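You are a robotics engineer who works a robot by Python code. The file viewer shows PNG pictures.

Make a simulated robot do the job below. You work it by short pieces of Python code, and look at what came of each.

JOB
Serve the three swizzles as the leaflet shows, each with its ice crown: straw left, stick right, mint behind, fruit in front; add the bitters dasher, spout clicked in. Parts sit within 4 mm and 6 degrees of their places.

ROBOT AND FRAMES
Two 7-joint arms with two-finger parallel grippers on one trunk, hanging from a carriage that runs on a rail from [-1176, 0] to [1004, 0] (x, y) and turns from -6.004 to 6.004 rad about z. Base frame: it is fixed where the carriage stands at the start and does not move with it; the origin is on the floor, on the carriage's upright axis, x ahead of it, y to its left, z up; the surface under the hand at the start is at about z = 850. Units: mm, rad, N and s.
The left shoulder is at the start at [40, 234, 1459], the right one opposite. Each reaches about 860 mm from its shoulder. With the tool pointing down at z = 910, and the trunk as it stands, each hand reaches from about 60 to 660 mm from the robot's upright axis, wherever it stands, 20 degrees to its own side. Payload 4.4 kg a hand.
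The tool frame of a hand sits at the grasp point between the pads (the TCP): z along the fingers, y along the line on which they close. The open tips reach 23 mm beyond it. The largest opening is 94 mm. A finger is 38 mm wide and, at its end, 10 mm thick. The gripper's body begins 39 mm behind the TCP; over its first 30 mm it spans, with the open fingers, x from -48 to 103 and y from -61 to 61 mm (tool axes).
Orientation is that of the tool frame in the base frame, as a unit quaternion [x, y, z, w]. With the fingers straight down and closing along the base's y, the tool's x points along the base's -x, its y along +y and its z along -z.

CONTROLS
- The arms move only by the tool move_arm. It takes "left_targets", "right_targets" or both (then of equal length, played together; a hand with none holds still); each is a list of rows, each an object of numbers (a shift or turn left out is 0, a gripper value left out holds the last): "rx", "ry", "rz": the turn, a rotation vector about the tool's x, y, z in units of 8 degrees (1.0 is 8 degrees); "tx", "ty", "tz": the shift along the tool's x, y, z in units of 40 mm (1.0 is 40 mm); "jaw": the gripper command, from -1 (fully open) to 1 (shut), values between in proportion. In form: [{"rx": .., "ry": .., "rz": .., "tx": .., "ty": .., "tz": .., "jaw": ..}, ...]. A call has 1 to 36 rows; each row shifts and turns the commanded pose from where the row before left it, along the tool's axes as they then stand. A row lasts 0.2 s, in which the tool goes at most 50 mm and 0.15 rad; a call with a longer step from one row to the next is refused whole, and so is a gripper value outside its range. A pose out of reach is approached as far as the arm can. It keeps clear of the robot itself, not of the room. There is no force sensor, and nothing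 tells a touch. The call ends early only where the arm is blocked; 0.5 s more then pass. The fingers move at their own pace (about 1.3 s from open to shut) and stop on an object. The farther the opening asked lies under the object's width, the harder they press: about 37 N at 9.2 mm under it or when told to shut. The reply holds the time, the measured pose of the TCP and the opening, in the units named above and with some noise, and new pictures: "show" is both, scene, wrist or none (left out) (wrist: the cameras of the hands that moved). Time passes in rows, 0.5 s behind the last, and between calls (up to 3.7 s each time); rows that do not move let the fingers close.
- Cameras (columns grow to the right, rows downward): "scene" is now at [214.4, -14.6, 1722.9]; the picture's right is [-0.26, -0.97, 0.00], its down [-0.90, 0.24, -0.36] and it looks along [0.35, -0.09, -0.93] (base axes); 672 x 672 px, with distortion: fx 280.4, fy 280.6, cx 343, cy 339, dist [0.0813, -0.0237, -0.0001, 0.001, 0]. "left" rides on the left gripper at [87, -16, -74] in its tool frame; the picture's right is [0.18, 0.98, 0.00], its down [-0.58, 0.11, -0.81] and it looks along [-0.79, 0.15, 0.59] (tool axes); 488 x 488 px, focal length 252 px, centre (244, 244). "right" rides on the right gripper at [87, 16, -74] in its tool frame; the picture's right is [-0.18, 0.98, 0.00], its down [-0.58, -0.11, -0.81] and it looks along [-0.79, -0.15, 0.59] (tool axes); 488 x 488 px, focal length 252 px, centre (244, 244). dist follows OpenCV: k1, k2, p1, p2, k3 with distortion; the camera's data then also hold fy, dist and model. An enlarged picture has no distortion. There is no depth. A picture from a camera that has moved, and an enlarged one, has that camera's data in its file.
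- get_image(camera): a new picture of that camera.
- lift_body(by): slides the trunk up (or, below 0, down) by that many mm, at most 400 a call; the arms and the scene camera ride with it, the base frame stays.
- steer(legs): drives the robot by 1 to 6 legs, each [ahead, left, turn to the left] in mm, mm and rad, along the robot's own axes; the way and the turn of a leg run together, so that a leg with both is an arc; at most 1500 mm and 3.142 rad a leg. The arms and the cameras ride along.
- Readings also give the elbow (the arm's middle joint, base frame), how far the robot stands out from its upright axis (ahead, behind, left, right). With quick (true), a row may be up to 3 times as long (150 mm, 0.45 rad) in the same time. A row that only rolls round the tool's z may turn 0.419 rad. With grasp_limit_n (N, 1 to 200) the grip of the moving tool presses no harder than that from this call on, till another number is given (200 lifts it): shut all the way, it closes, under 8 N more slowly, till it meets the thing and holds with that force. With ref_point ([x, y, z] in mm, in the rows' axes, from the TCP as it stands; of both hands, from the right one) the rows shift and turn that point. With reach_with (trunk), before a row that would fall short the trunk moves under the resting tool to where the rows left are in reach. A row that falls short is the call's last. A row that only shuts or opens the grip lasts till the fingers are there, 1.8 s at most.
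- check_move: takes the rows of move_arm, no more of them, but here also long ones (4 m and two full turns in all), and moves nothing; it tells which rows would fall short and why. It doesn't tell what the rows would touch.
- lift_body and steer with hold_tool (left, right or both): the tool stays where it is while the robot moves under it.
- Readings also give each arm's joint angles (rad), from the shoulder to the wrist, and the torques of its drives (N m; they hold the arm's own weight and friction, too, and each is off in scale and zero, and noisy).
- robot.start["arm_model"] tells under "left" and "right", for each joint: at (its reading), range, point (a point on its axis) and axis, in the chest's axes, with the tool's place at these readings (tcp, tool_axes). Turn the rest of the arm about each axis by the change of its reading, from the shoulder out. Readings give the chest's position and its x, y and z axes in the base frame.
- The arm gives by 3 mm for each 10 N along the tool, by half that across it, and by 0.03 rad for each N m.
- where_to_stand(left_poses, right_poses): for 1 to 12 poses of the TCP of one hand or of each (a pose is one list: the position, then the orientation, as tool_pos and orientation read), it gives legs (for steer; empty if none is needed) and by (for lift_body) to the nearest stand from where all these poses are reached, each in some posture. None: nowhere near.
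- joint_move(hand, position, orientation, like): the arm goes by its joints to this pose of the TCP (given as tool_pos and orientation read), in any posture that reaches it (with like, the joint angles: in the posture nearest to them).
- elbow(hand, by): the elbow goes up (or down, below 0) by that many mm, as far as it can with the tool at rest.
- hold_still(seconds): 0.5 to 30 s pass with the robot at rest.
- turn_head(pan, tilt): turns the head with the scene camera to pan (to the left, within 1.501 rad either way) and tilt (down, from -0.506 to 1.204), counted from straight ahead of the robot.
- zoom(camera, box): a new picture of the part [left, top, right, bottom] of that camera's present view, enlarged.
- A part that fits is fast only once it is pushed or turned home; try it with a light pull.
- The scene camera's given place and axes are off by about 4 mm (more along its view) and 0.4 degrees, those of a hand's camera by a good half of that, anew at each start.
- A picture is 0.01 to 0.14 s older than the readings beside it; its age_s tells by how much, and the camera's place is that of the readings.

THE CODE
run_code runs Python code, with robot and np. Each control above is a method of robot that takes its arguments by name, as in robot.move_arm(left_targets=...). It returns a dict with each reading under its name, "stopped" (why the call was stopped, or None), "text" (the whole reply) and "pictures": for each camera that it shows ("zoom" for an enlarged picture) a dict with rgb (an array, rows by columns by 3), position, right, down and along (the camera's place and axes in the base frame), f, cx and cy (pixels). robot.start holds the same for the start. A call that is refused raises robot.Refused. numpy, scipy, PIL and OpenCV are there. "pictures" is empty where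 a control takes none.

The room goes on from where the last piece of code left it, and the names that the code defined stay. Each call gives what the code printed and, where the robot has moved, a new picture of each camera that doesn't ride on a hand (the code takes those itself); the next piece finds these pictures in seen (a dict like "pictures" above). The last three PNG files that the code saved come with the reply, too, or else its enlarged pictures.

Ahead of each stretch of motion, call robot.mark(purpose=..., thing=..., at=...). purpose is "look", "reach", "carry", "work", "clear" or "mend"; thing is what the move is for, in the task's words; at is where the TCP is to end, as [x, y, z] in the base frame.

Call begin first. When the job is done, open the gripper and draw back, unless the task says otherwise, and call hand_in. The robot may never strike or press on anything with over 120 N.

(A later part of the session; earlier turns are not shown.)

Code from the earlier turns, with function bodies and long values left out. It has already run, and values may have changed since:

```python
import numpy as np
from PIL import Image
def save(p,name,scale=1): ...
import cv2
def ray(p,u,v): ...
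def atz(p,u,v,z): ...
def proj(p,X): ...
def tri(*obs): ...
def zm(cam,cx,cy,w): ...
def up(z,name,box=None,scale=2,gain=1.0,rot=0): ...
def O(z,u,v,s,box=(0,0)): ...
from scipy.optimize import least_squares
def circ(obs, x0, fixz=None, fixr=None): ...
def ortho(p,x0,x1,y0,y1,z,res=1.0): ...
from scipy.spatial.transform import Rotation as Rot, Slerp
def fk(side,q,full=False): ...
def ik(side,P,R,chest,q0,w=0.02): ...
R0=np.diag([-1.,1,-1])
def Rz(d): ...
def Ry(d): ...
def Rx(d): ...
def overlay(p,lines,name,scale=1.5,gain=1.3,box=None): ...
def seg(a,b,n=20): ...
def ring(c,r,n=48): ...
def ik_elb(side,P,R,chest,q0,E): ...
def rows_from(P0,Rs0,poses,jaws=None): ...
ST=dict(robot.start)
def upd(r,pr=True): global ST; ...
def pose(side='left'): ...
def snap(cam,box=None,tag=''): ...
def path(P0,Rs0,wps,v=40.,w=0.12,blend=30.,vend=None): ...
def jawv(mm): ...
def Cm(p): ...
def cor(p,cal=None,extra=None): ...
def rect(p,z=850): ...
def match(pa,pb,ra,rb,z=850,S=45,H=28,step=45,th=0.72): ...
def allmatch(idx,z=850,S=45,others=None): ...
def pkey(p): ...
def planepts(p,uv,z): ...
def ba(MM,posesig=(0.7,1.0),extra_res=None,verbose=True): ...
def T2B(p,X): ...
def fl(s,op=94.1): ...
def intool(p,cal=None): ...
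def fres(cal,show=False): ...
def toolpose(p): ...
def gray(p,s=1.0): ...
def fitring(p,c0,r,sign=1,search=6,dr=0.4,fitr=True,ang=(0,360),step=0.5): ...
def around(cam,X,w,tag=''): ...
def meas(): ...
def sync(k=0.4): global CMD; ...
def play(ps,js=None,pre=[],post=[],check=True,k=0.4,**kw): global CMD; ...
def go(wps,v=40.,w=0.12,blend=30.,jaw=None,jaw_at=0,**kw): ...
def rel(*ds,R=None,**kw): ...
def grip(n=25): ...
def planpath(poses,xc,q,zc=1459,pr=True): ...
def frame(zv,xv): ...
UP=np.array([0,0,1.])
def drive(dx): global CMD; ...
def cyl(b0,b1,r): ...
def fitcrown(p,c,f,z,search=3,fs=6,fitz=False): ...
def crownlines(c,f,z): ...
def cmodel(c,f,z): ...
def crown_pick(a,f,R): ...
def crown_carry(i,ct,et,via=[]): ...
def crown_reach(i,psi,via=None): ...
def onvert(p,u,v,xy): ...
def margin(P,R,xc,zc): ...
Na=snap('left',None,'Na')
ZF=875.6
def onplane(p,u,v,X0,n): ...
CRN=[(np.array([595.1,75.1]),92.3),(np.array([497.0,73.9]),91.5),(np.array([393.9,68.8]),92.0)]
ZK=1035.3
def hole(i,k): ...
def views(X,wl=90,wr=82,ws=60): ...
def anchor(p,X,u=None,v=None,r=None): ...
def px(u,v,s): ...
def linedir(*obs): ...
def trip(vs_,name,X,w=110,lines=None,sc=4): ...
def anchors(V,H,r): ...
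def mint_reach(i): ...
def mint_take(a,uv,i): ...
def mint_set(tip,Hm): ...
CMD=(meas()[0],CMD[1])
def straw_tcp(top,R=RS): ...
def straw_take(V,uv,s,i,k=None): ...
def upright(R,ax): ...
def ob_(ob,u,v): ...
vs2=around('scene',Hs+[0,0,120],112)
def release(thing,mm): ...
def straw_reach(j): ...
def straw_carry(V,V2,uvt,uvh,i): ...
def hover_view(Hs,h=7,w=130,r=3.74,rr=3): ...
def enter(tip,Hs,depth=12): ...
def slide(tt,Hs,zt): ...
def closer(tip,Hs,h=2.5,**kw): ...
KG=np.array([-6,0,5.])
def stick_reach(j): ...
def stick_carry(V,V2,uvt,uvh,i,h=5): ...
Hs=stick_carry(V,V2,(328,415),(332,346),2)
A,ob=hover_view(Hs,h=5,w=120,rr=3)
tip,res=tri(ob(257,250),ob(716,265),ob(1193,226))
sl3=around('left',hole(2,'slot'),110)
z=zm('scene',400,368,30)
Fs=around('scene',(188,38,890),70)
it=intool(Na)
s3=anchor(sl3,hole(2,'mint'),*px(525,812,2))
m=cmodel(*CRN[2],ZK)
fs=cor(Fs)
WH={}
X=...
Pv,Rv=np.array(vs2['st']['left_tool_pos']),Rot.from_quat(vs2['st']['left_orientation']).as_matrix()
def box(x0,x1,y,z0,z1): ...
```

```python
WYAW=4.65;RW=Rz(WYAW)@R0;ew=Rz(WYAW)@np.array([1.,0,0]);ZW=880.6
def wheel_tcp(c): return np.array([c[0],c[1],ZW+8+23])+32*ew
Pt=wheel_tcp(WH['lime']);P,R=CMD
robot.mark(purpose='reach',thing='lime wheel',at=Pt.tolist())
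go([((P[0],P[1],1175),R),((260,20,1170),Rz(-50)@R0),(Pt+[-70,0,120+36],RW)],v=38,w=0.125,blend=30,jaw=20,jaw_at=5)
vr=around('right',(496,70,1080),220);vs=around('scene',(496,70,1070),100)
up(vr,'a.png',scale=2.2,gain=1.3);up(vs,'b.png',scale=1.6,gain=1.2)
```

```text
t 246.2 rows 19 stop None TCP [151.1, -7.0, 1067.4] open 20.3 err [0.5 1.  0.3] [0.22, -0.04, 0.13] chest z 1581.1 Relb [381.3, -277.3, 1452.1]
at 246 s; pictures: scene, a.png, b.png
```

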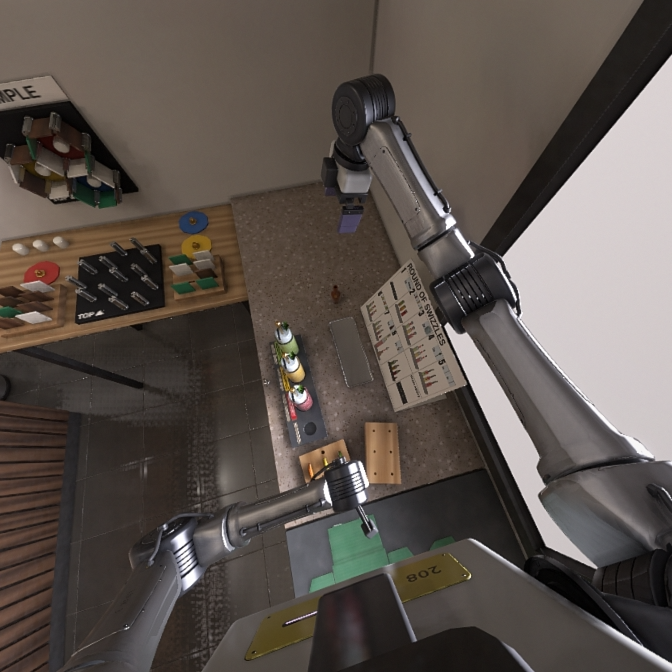

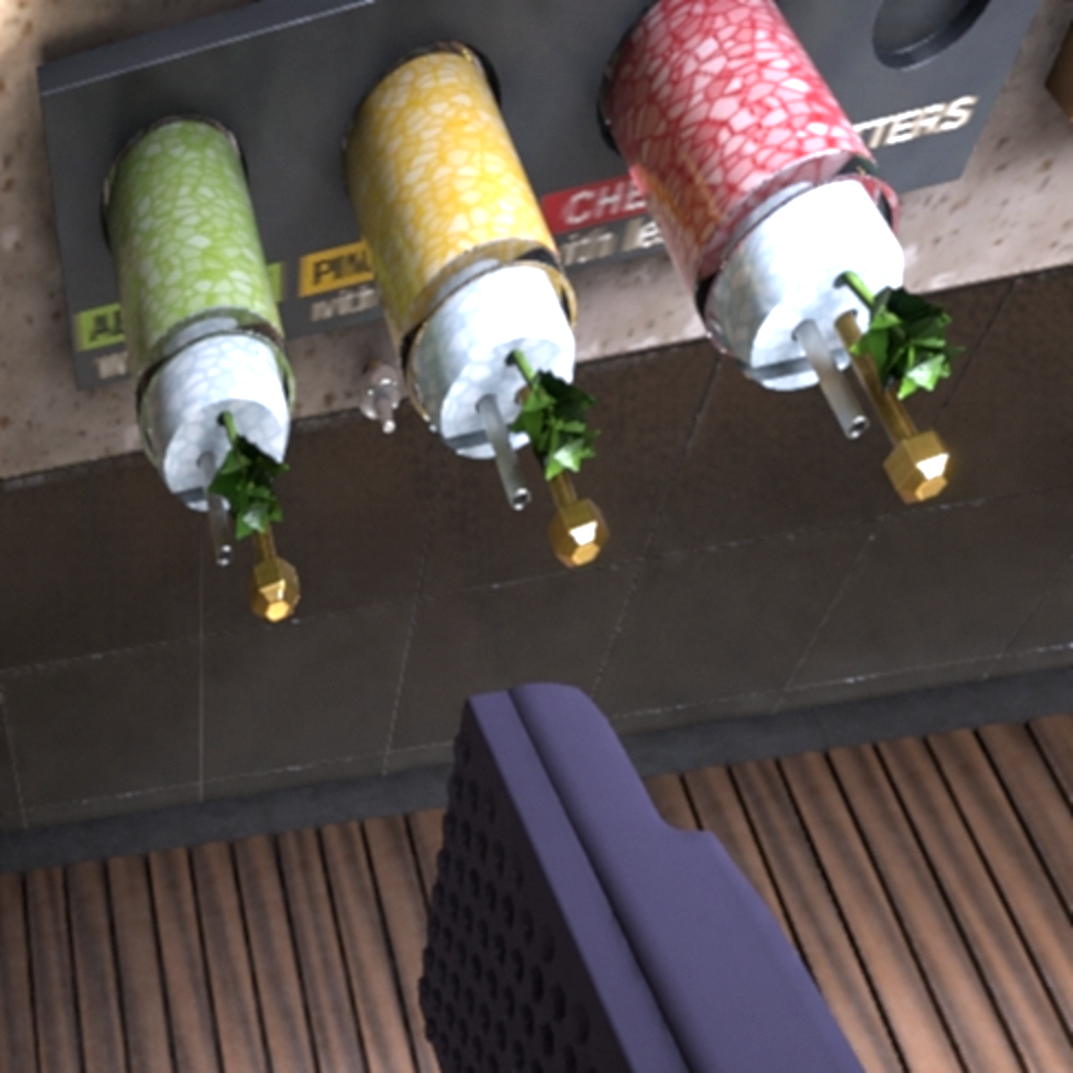

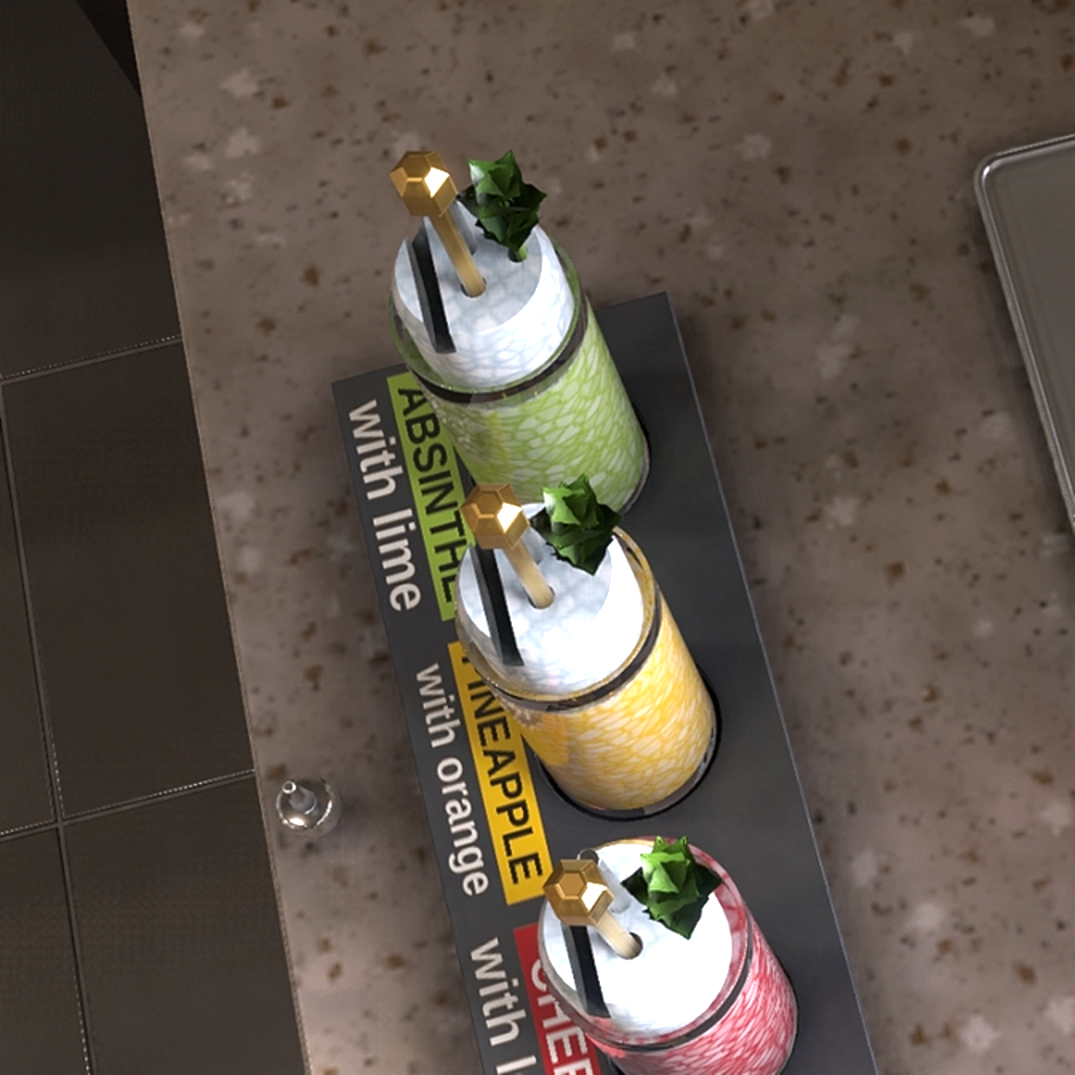

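```python
rc,sc=cor(vr),cor(vs)
for i,(a_,b_,c_,d_,e_) in enumerate([((276,610),(415,174),(224,555),(226,420),(473,286)),((585,552),(486,511),(519,497),(516,358),(540,596)),((929,487),(571,888),(856,427),(845,279),(630,946))]):
    r_=anchor(vr,hole(i,'mint'),*px(*d_,2.2));s_=anchor(vs,hole(i,'stick'),*px(*e_,1.6))
    K=tri(O(r_,*a_,2.2),O(s_,*b_,1.6));print(i,'knob',K[0]-hole(i,'stick'),K[1],'straw',atz(*O(r_,*c_,2.2),1087.3)-hole(i,'straw'))
print(ST['left_elbow'],ST['left_joint angles'])
drive(70)
upd(robot.lift_body(by=-120));CMD=(meas()[0],CMD[1])
c_=np.array([*WH['lime'][:2],ZW])
def wring(c,e,off=0,r=24,n=48):
    t=np.linspace(0,2*np.pi,n)[:,None];return c+off*np.array([-e[1],e[0],0])+r*(np.cos(t)*e+np.sin(t)*UP)
a=around('left',c_+[0,0,15],170);overlay(cor(a),[wring(c_,ew,-2.6),wring(c_,ew,2.6)],'a.png',scale=2,gain=1.1)
```

```text
0 knob [-0.1  0.7 78.8] [0.6, 0.6] straw [ 1.3 -2.4 52. ]
1 knob [-1.   0.7 78.8] [0.4, 0.4] straw [ 1.6 -2.4 52. ]
2 knob [ 0.2  3.  79.7] [0.2, 0.2] straw [ 1.1 -1.  52. ]
[125.7, 319.1, 1227.0] [0.267, 0.307, -1.501, 1.962, 0.29, -1.674, 1.611]
t 247.4 stopped None | L [222.7, -5.8, 1068.3] [-0.041, 0.999, 0.002, -0.001] open 20.3 | chest [61.9, 0.5, 1579.7] | Relb [455.8, -273.5, 1455.0] Lelb [199.2, 320.1, 1228.2]
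xc [61.9, 0.5, 1579.7] [741.0, 94.0, 376.0, 354.0]
t 249.4 stopped None | L [222.9, -6.3, 946.6] [-0.041, 0.999, 0.002, -0.001] open 20.3 | chest [60.4, -1.0, 1460.8] | Relb [452.5, -275.6, 1334.1] Lelb [201.5, 322.8, 1109.4]
at 249 s; pictures: scene, a.png
```

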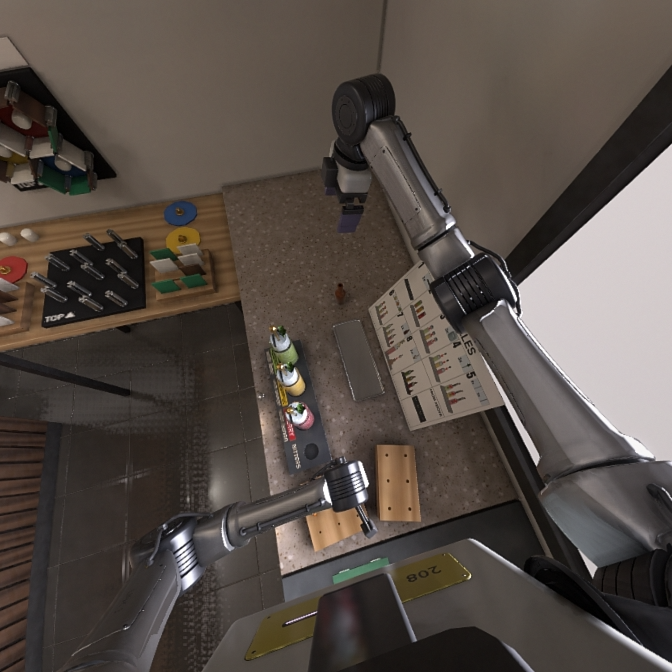

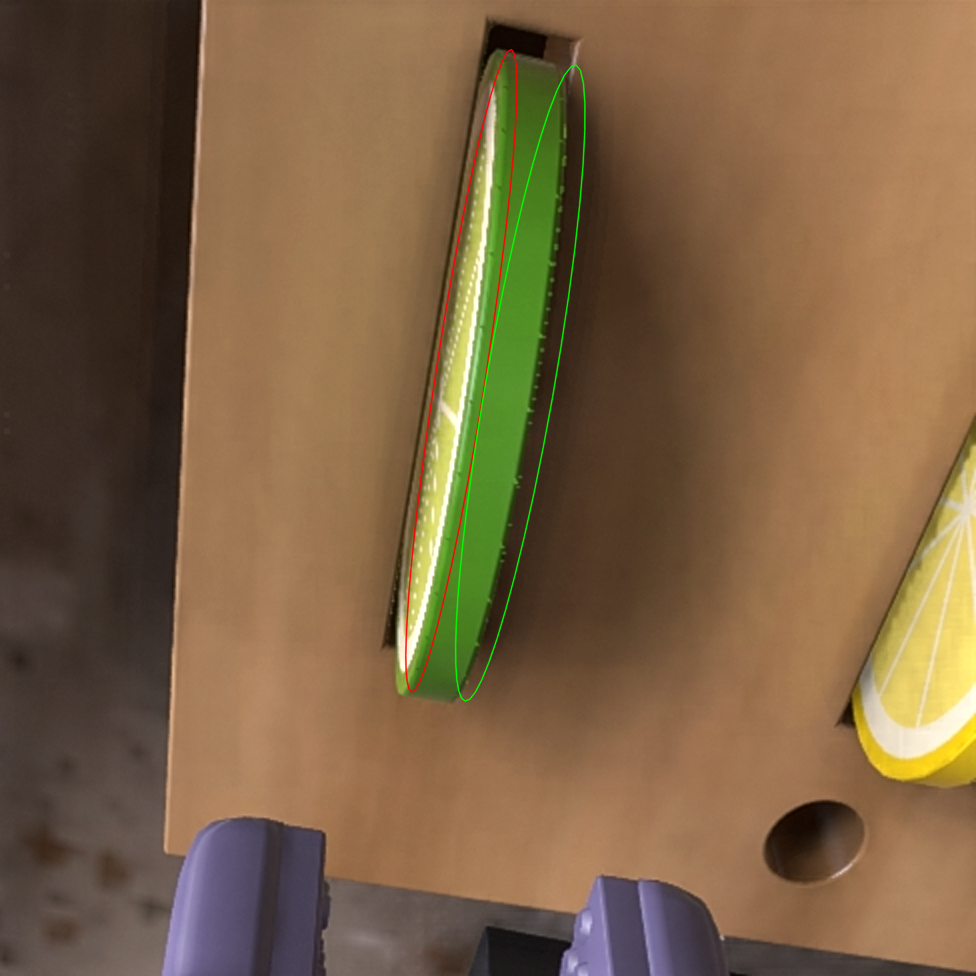

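```python
nwv=np.array([-ew[1],ew[0],0])
def wheel_fit(ac,c_,left,right,ends):
    # left/right: points on the two edges of the rim band; ends: points at the outline's two ends (mid band)
    def dist(p,off,c):
        uv=proj(ac,wring(c,ew,off,n=400));return np.min(np.linalg.norm(uv-np.array(px(*p,2)),axis=1))
    def f(x):
        c=c_+x[0]*ew+x[1]*nwv+x[2]*UP
        return [dist(p,-2.55,c) for p in left]+[dist(p,2.55,c) for p in right]+[dist(p,0,c) for p in ends]+[x[2]*2]
    s=least_squares(f,[0,-.5,0],diff_step=None,x_scale=1,method='trf',jac='3-point',xtol=1e-3);return s
ac=cor(a);Pa,Ra_=toolpose(a)
cw=c_+0.2*ew-1.15*nwv
def wheel_take(cw,a,name):
    Pa,_=toolpose(a);d=wheel_tcp(cw)-Pa;d[2]+=(Pa[2]-CMD[0][2])*.6;print(d)
    rel((d[0],d[1],-8),d,v=12,blend=4);grip(15)
    g0=around('left',CMD[0]-32*ew-[0,0,25],170)
    robot.mark(purpose='carry',thing=name,at=(CMD[0]+[0,0,40]).tolist())
    return g0
g0=wheel_take(cw,a,'lime wheel')
WT=np.array([32,0,31.])
def wlines(c,e): return [wring(c,e,-2.55),wring(c,e,2.55)]
tl=lambda p:[np.array(L) for L in wlines(WT,np.array([1.,0,0]))]
overlay(intool(g0),tl(g0),'a.png',scale=2,gain=1.1)
```

```text
[ -1.4  -1.7 -35.9]
t 251.5 rows 6 stop None TCP [219.8, -9.2, 911.2] open 20.3 err [-1.1 -0.1  0.4] [0.21, 0.07, 0.02] chest z 1460.7 Relb [452.5, -275.6, 1334.1]
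grip: opening 3.6
at 253 s; pictures: scene, a.png
```

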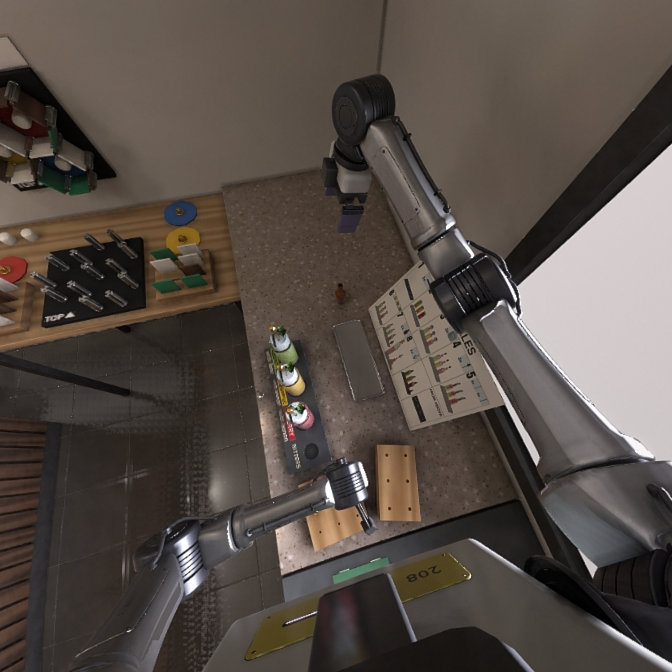

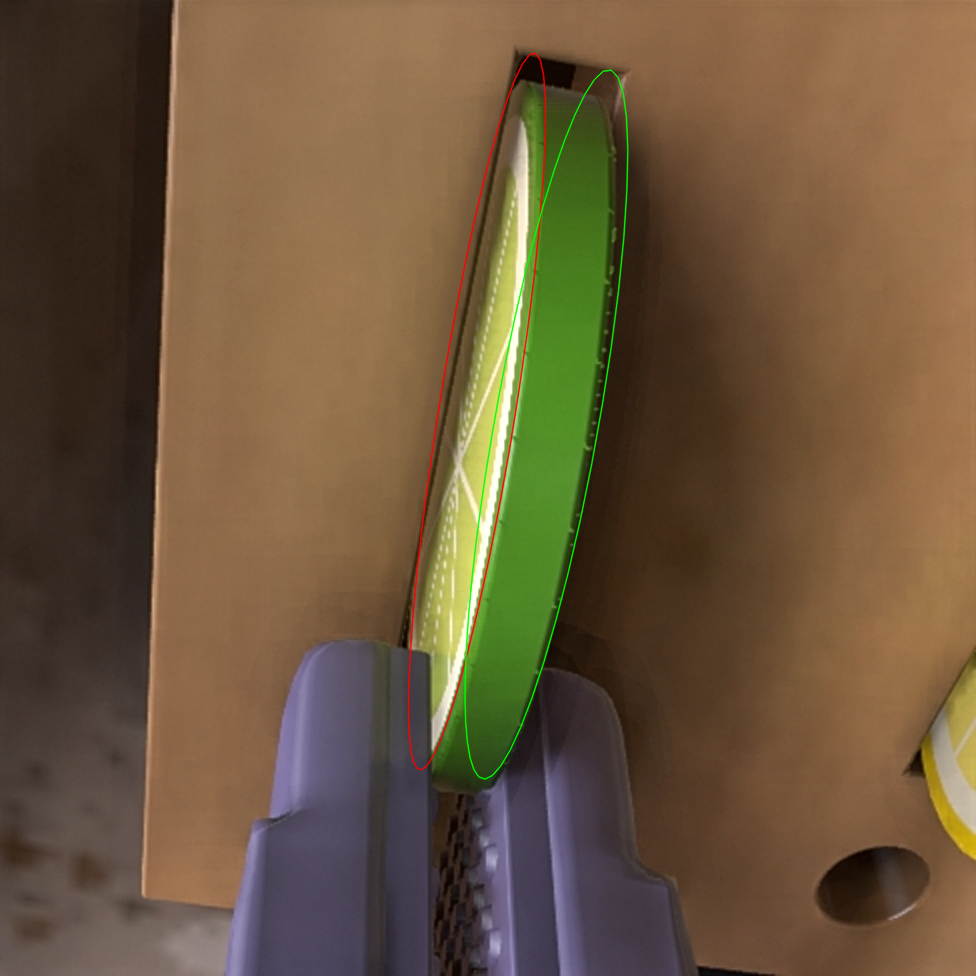

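```python
def wheel_in_tool(g0,ends,s=2):
    it=intool(g0);rs=[ray(*O(it,*e_,s)) for e_ in ends]
    def f(x):
        out=[]
        for o,d in rs:
            o2=o[[0,2]];d2=d[[0,2]]/np.linalg.norm(d[[0,2]]);v=x-o2;out.append(abs(v[0]*d2[1]-v[1]*d2[0])-24)
        return out+[(x[1]-31)*.3]
    s_=least_squares(f,[31,31]);print('wheel in tool',s_.x,s_.fun);return np.array([s_.x[0],0,s_.x[1]])
WT=wheel_in_tool(g0,[(568,88),(460,792)])
def wheel_carry(i,name,WT):
    P,R=CMD;m=cmodel(*CRN[i],ZK);Rn=Rz(CRN[i][1]-90)@R0
    C=m['c']+13.4*m['e']+0.8*m['l']+[0,0,24+4];Pt=C-Rn@WT
    robot.mark(purpose='carry',thing=name,at=(Pt-[0,0,21]).tolist())
    wps=[(P+[0,0,55],R),((300,165,1105),Rn),(Pt+[-10,70,12],Rn),(Pt+[0,22,6],Rn),(Pt,Rn)]
    go(wps,v=38,blend=28);print(ST['left_elbow'])
    return m
m=wheel_carry(0,'lime wheel',WT)
def slotlines(m): return [seg(m['c']+10.1*m['e']-19*m['l'],m['c']+10.1*m['e']+19*m['l']),seg(m['c']+16.75*m['e']-14*m['l'],m['c']+16.75*m['e']+14*m['l'])]
def wheel_view(m):
    X=m['slot']+[0,0,15];vl=around('left',X,130);vr=around('right',X,82);vs=around('scene',X,40)
    Pa,Ra_=toolpose(vl);W=wlines(Pa+Ra_@WT,Ra_[:,0]*[1,1,0])
    overlay(cor(vl),slotlines(m)+W,'a.png',scale=2,gain=1.0)
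    Image.fromarray(np.hstack([cv2.resize(p['rgb'],(732,732),interpolation=cv2.INTER_CUBIC) for p in (vr,vs)])).point(lambda v:min(255,int(v*1.15))).save('b.png')
    return vl,vr,vs
vl,vr,vs=wheel_view(m)
```

```text
wheel in tool [30.5 30.8] [ 0.  0. -0.]
t 257.6 rows 20 stop None TCP [625.0, 89.7, 1093.1] open 3.7 err [-1.5 -0.8 -0.9] [0.03, 0.18, 0.23] chest z 1460.0 Relb [454.4, -275.8, 1333.5]
[399.0, 323.0, 1247.8]
at 258 s; pictures: scene, a.png, b.png
```

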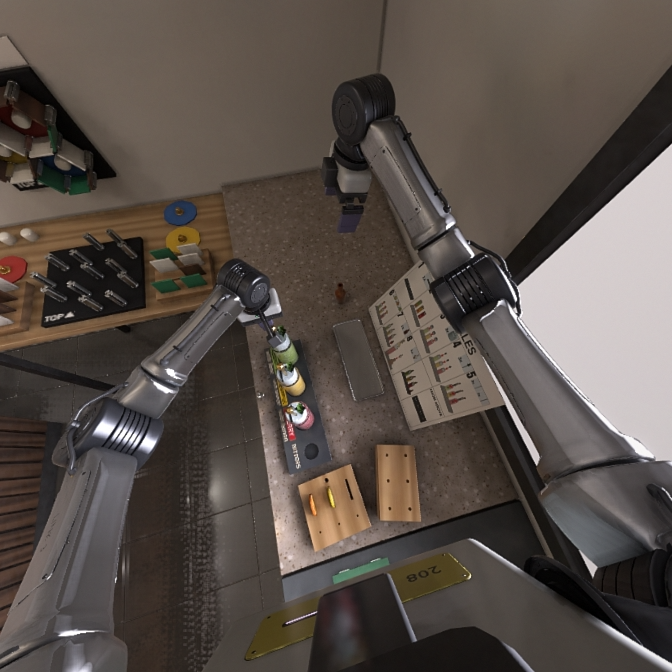

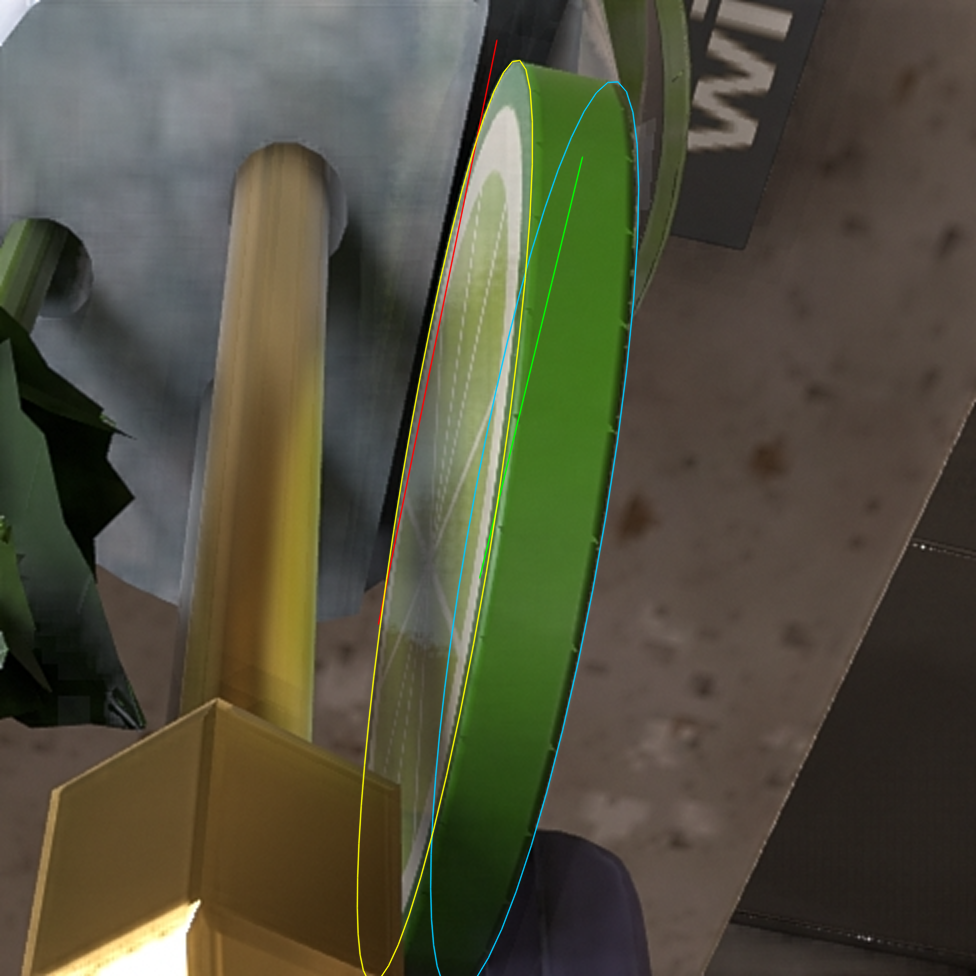

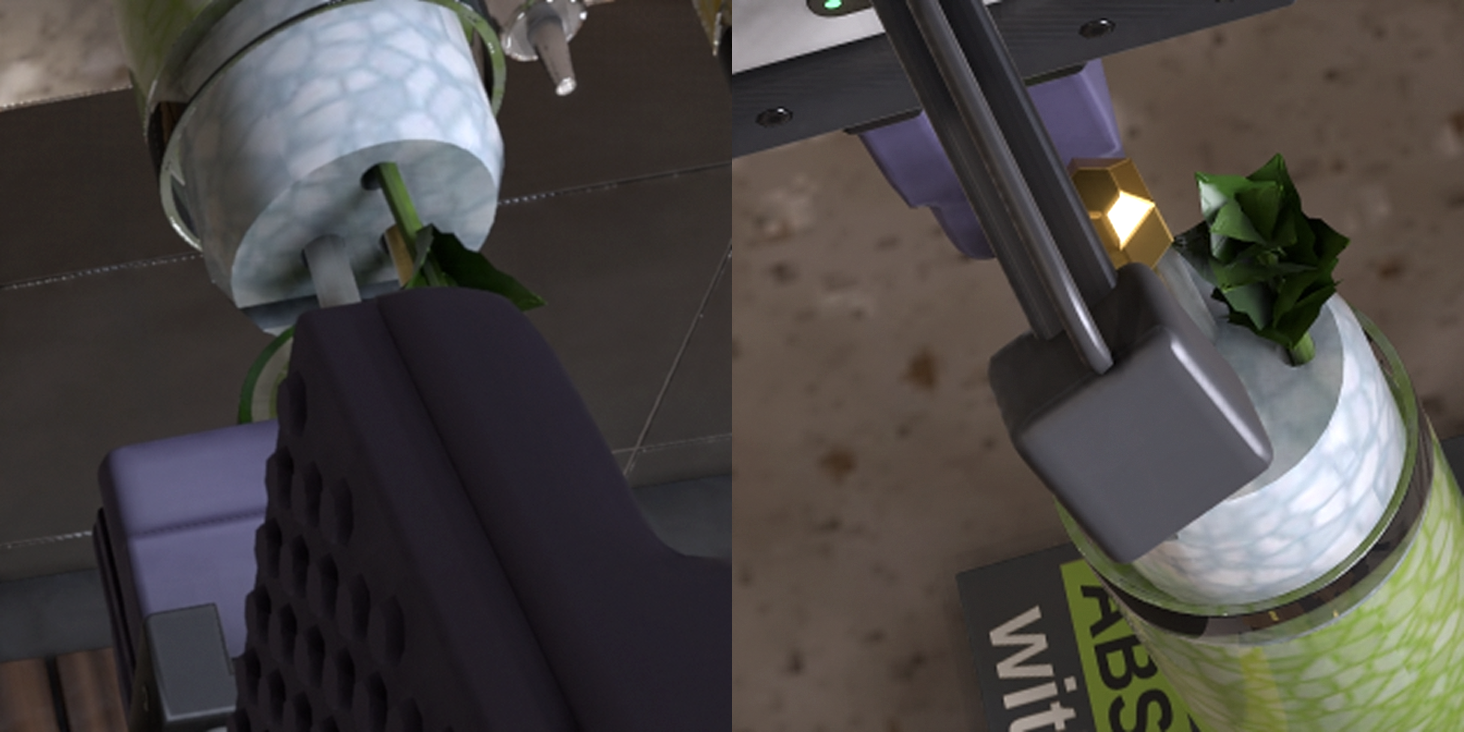

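```python
def slot_err(vl,p1,p2,hk,m):
    q=cor(vl);Pa,Ra_=toolpose(vl);zk=ZK+(Pa[2]-CMD[0][2])*.6
    A_=atz(*O(q,*p1,2),zk);B_=atz(*O(q,*p2,2),zk);l=(B_-A_)/np.linalg.norm(B_-A_);e=np.array([-l[1],l[0],0])
    K=atz(*O(q,*hk,2),zk);W=Pa+Ra_@WT;bot=W+Ra_@[0,0,24]
    dy=(A_-bot)@e+3.32;dx=(K-W)@l+6.5
    yaw=np.degrees(np.arctan2(l[1],l[0]))-np.degrees(np.arctan2(-Ra_[1,0],-Ra_[0,0]))
    print('across',round(dy,2),'along',round(dx,2),'yaw',round(yaw,2),'height',round(bot[2]-zk,1),'tilt',np.degrees(Ra_[2,1]).round(2),'K-edge',round((A_-K)@e,2))
    return dx,dy,yaw,bot[2]-zk,l,e
dx,dy,yaw,hh,l_,e_=slot_err(vl,(490,0),(360,605),(288,203),m)
def wheel_in(dx,dy,yaw,hh,l_,e_,depth):
    P,R=CMD;Rn=Rz(yaw)@R;W=P+R@WT+(dx+.8)*l_+dy*e_;Pn=W-Rn@WT
    zs=[-hh*.35,-hh+1,-hh-1.5,-hh-5,-hh-10,-hh-depth+2,-hh-depth]
    play([(P+(Pn-P)*(.7 if k==0 else 1)+[0,0,z_],Rn) for k,z_ in enumerate(zs)],k=0.15)
wheel_in(dx,dy,yaw,hh,l_,e_,17)
vl,vr,vs=wheel_view(m)
```

```text
across 0.51 along 0.37 yaw -1.36 height 3.6 tilt -0.01 K-edge 9.78
t 259.4 rows 7 stop None TCP [626.6, 89.5, 1072.7] open 3.7 err [ 0.3 -0.1 -0.8] [0.08, 0.07, 0.12] chest z 1460.0 Relb [454.4, -275.8, 1333.5]
at 259 s; pictures: scene, a.png, b.png
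```

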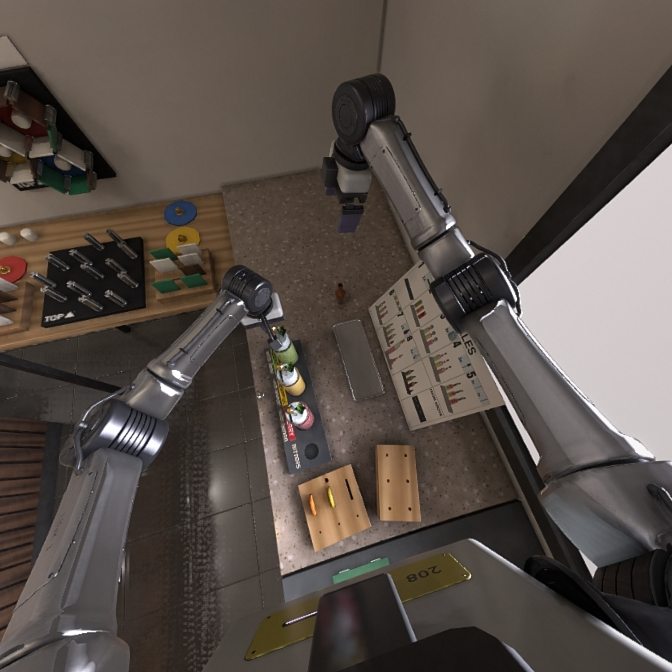

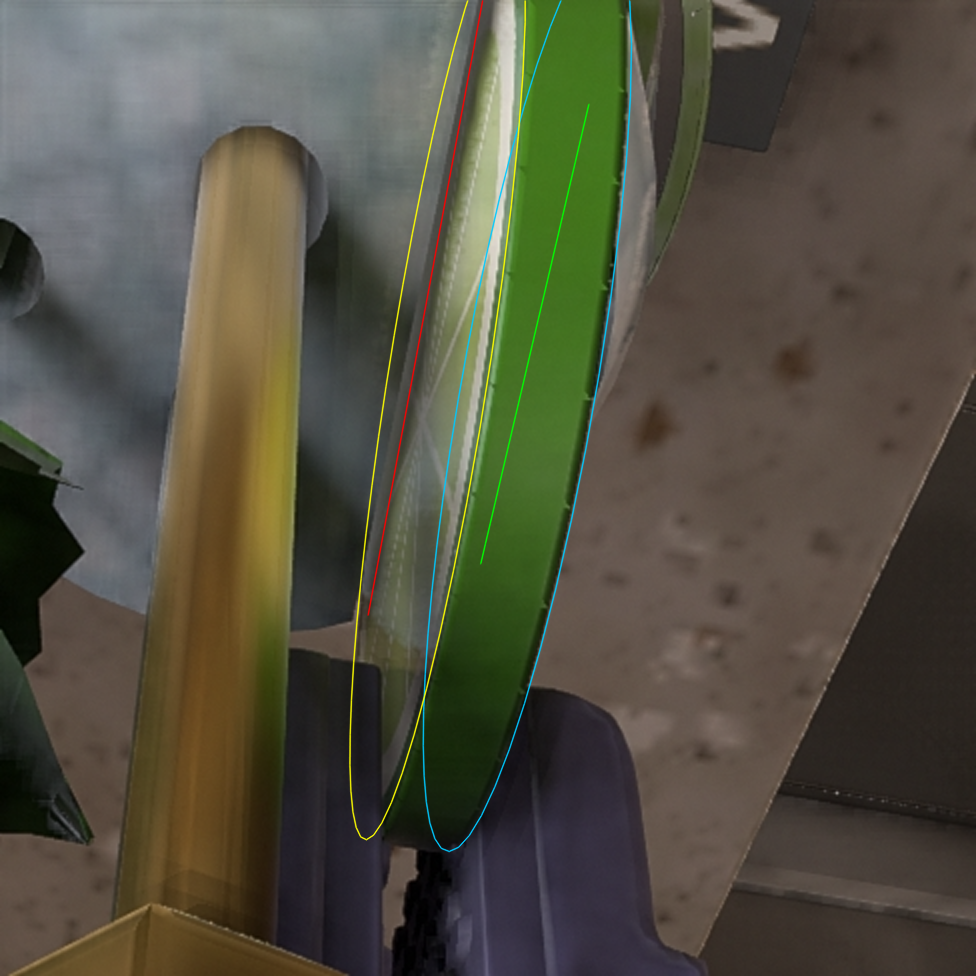

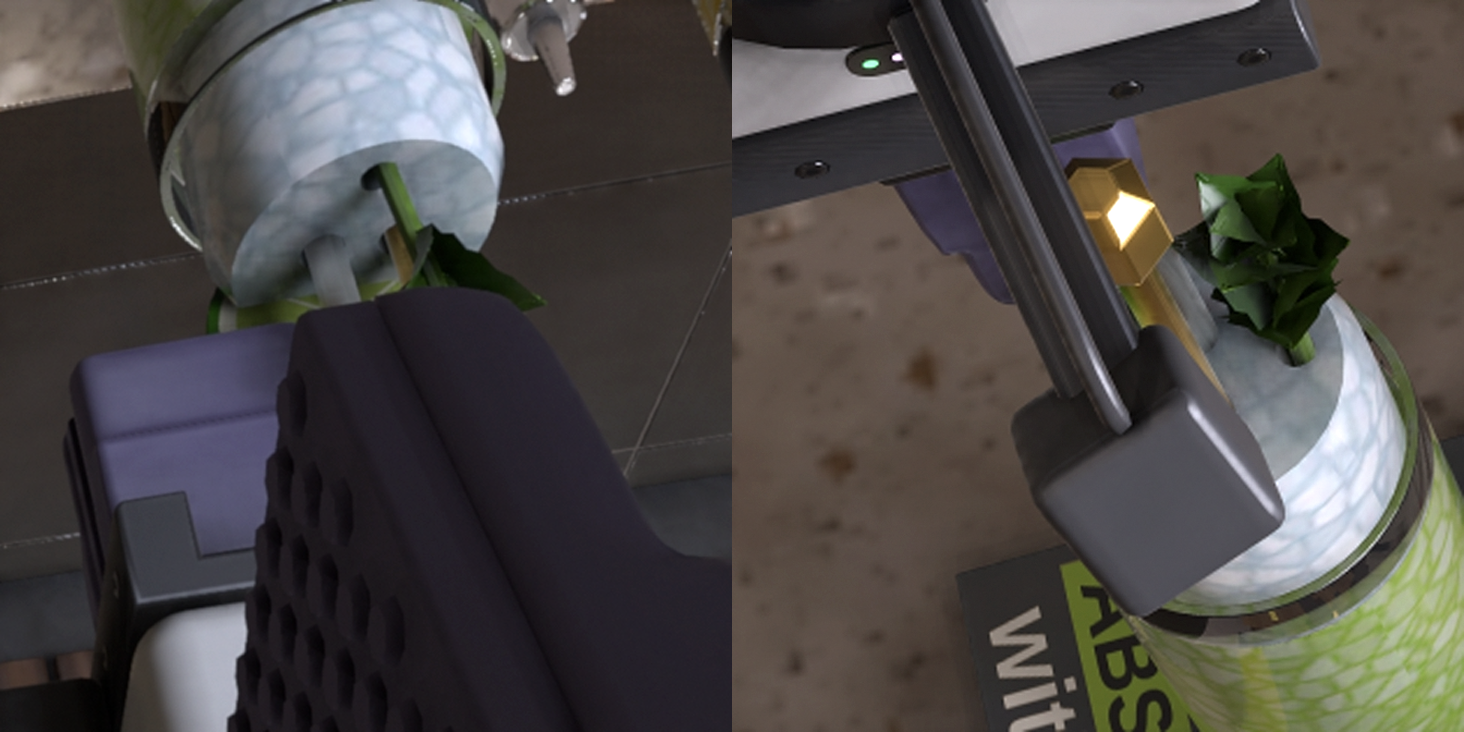

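```python
release('lime wheel',12)
w1=around('left',m['slot']+[0,0,15],170);up(w1,'c.png',scale=1.4)
def wheel_reach(name,m):
    P,R=CMD;Pt=wheel_tcp(WH[name]);c_=np.array([*WH[name][:2],ZW])
    robot.mark(purpose='reach',thing=name+' wheel',at=Pt.tolist())
    go([(P+5*m['l']+[0,0,42],R),(P+[0,85,52],R),((300,165,1100),RW),(Pt+[0,5,90],RW),(Pt+[0,0,34],RW)],v=40,blend=22,jaw=20,jaw_at=5)
    a=around('left',c_+[0,0,15],170);overlay(cor(a),wlines(c_,ew),'a.png',scale=2,gain=1.1);return a,c_
a,c_=wheel_reach('orange',m)
X=m['slot']+[0,0,15];vr=around('right',X,82);vs=around('scene',X,40)
Image.fromarray(np.hstack([cv2.resize(p['rgb'],(732,732),interpolation=cv2.INTER_CUBIC) for p in (vr,vs)])).point(lambda v:min(255,int(v*1.15))).save('b.png')
```

```text
t 264.4 rows 19 stop None TCP [212.9, 91.1, 945.8] open 20.0 err [ 0.3 -0.   0.1] [0.25, -0.08, -0.13] chest z 1460.4 Relb [454.4, -275.8, 1333.5]
at 264 s; pictures: scene, c.png, a.png, b.png
```

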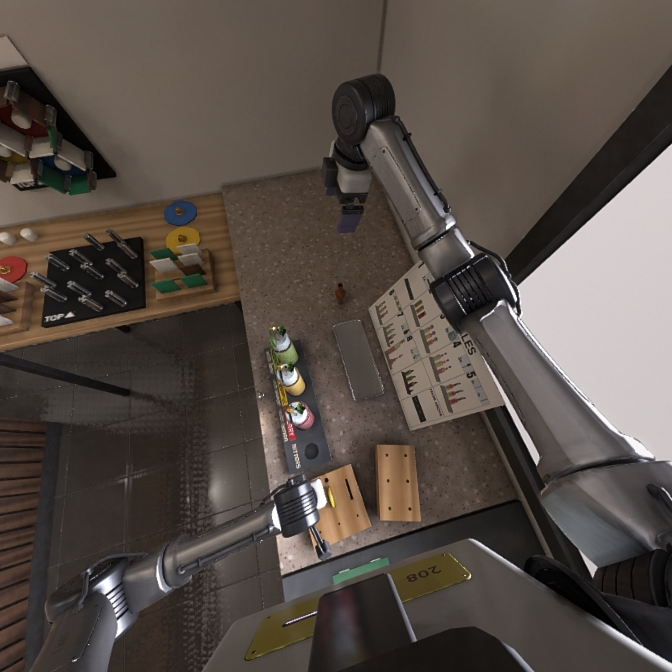

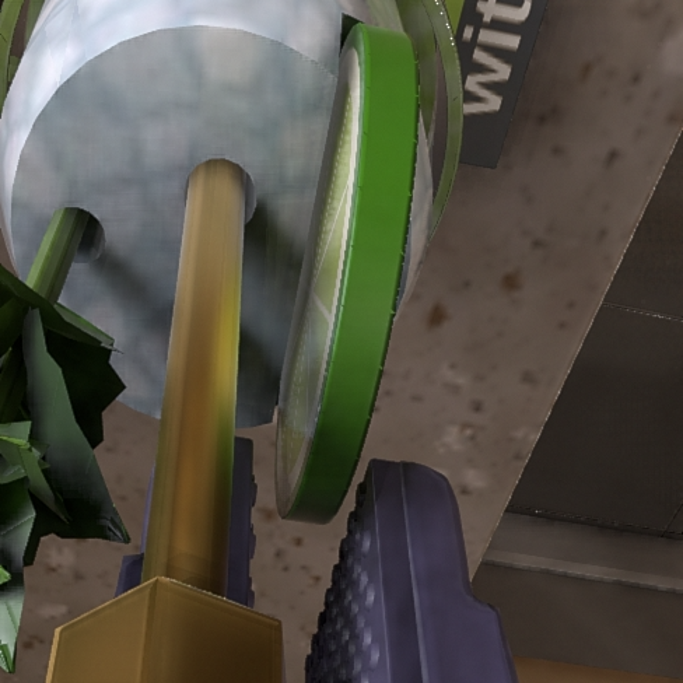

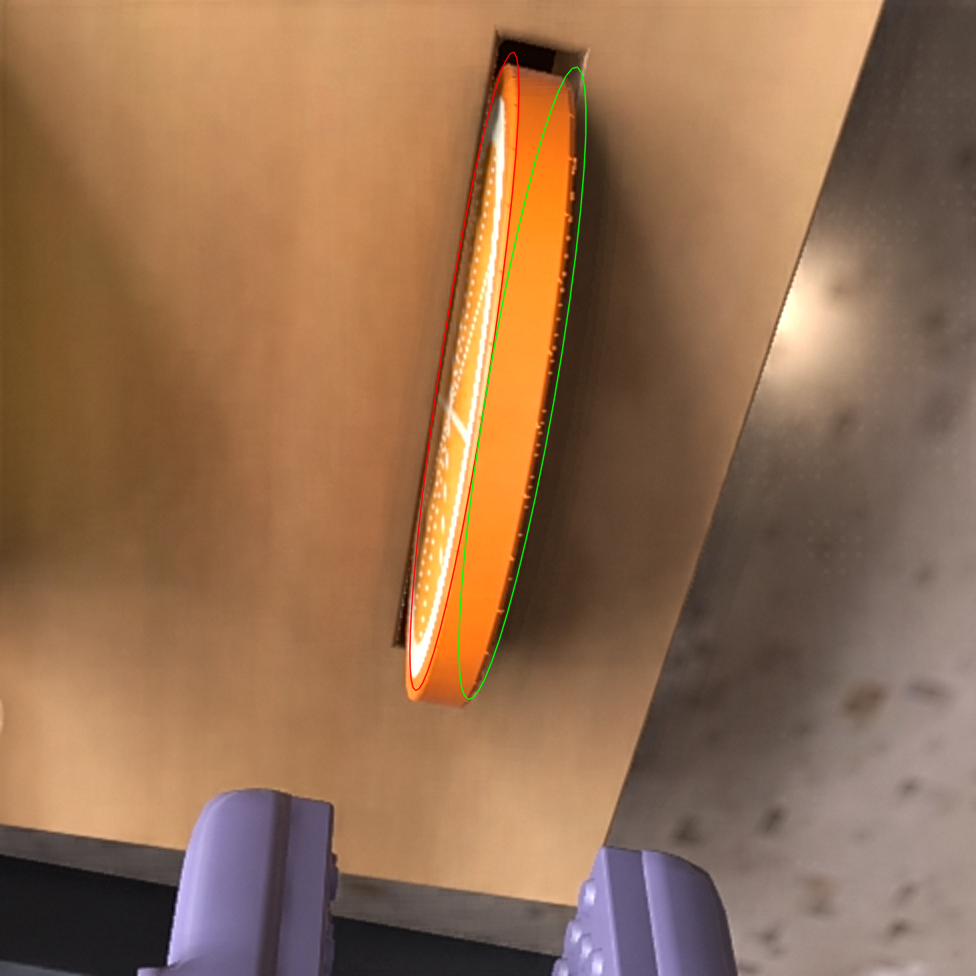

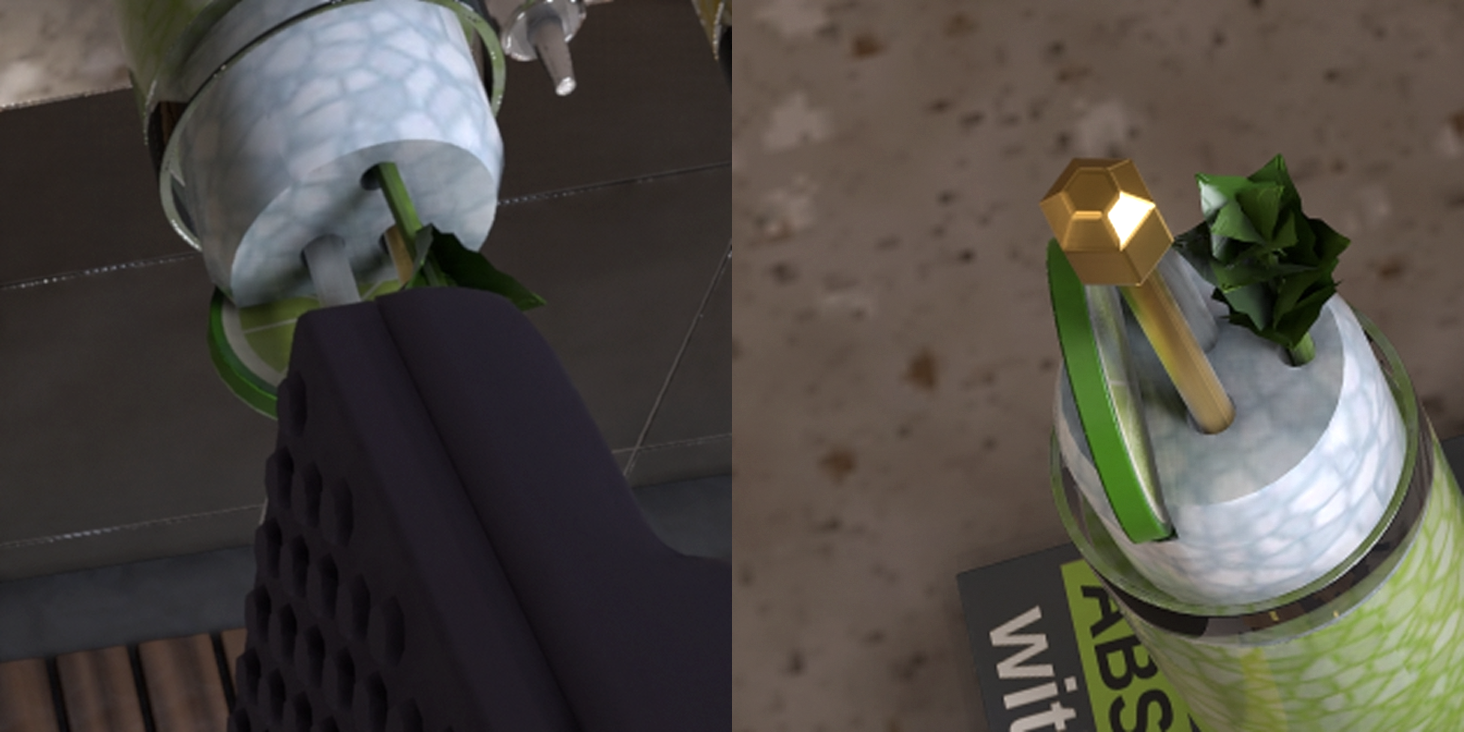

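```python
Wf=wheel_in_tool(w1,[(385,28),(305,521)],1.4);Pa,Ra_=toolpose(w1);print('lime centre rel crown',Pa+Ra_@Wf-m['c'])
cw=c_+1.0*ew-0.5*nwv
g0=wheel_take(cw,a,'orange wheel')
overlay(intool(g0),wlines(np.array([31.5,0,31]),np.array([1.,0,0])),'a.png',scale=2,gain=1.0)
```

```text
wheel in tool [32.  32.1] [-0.2 -0.2  0.3]
lime centre rel crown [ 0.2 13.4  5.2]
[  0.8  -0.8 -34. ]
t 265.7 rows 5 stop None TCP [213.9, 93.8, 912.1] open 20.0 err [ 0.7  2.3 -0. ] [0.24, -0.05, -0.11] chest z 1460.4 Relb [454.4, -275.8, 1333.5]
grip: opening 4.2
at 267 s; pictures: scene, a.png
```

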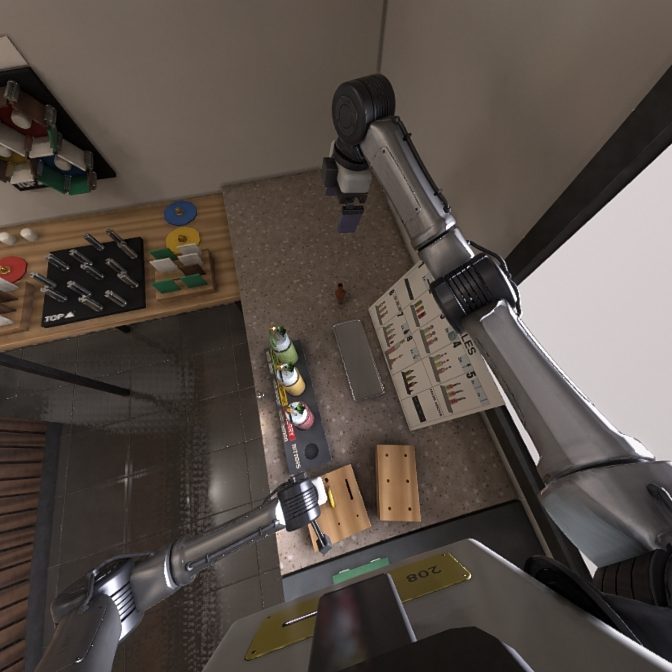

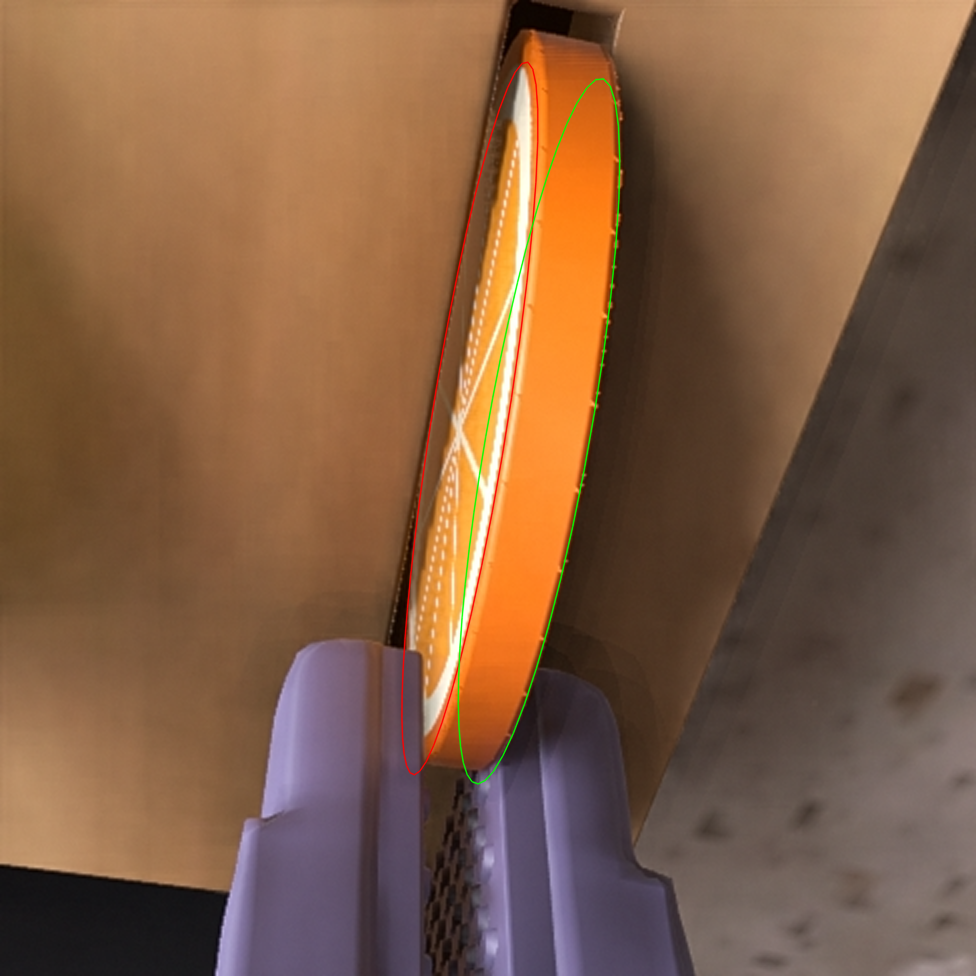

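```python
WT=wheel_in_tool(g0,[(570,37),(455,768)])
def wheel_carry(i,name,WT):
    P,R=CMD;m=cmodel(*CRN[i],ZK);Rn=Rz(CRN[i][1]-90-.5)@R0
    C=m['c']+13.6*m['e']+[0,0,24+4];Pt=C-Rn@WT
    robot.mark(purpose='carry',thing=name,at=(Pt-[0,0,19]).tolist())
    wps=[(P+[0,0,55],R),((290,165,1105),Rn),(Pt+[-10,70,12],Rn),(Pt+[0,22,6],Rn),(Pt,Rn)]
    go(wps,v=38,blend=28);print(ST['left_elbow'])
    return m
m=wheel_carry(1,'orange wheel',WT)
vl,vr,vs=wheel_view(m)
```

```text
wheel in tool [33.4 30.4] [ 0.1  0.1 -0.2]
t 270.8 rows 16 stop None TCP [528.0, 88.3, 1094.5] open 4.2 err [-1.2  0.3  0.8] [-0.04, 0.22, 0.23] chest z 1462.0 Relb [453.9, -274.8, 1334.0]
[361.7, 365.4, 1222.1]
at 271 s; pictures: scene, a.png, b.png
```

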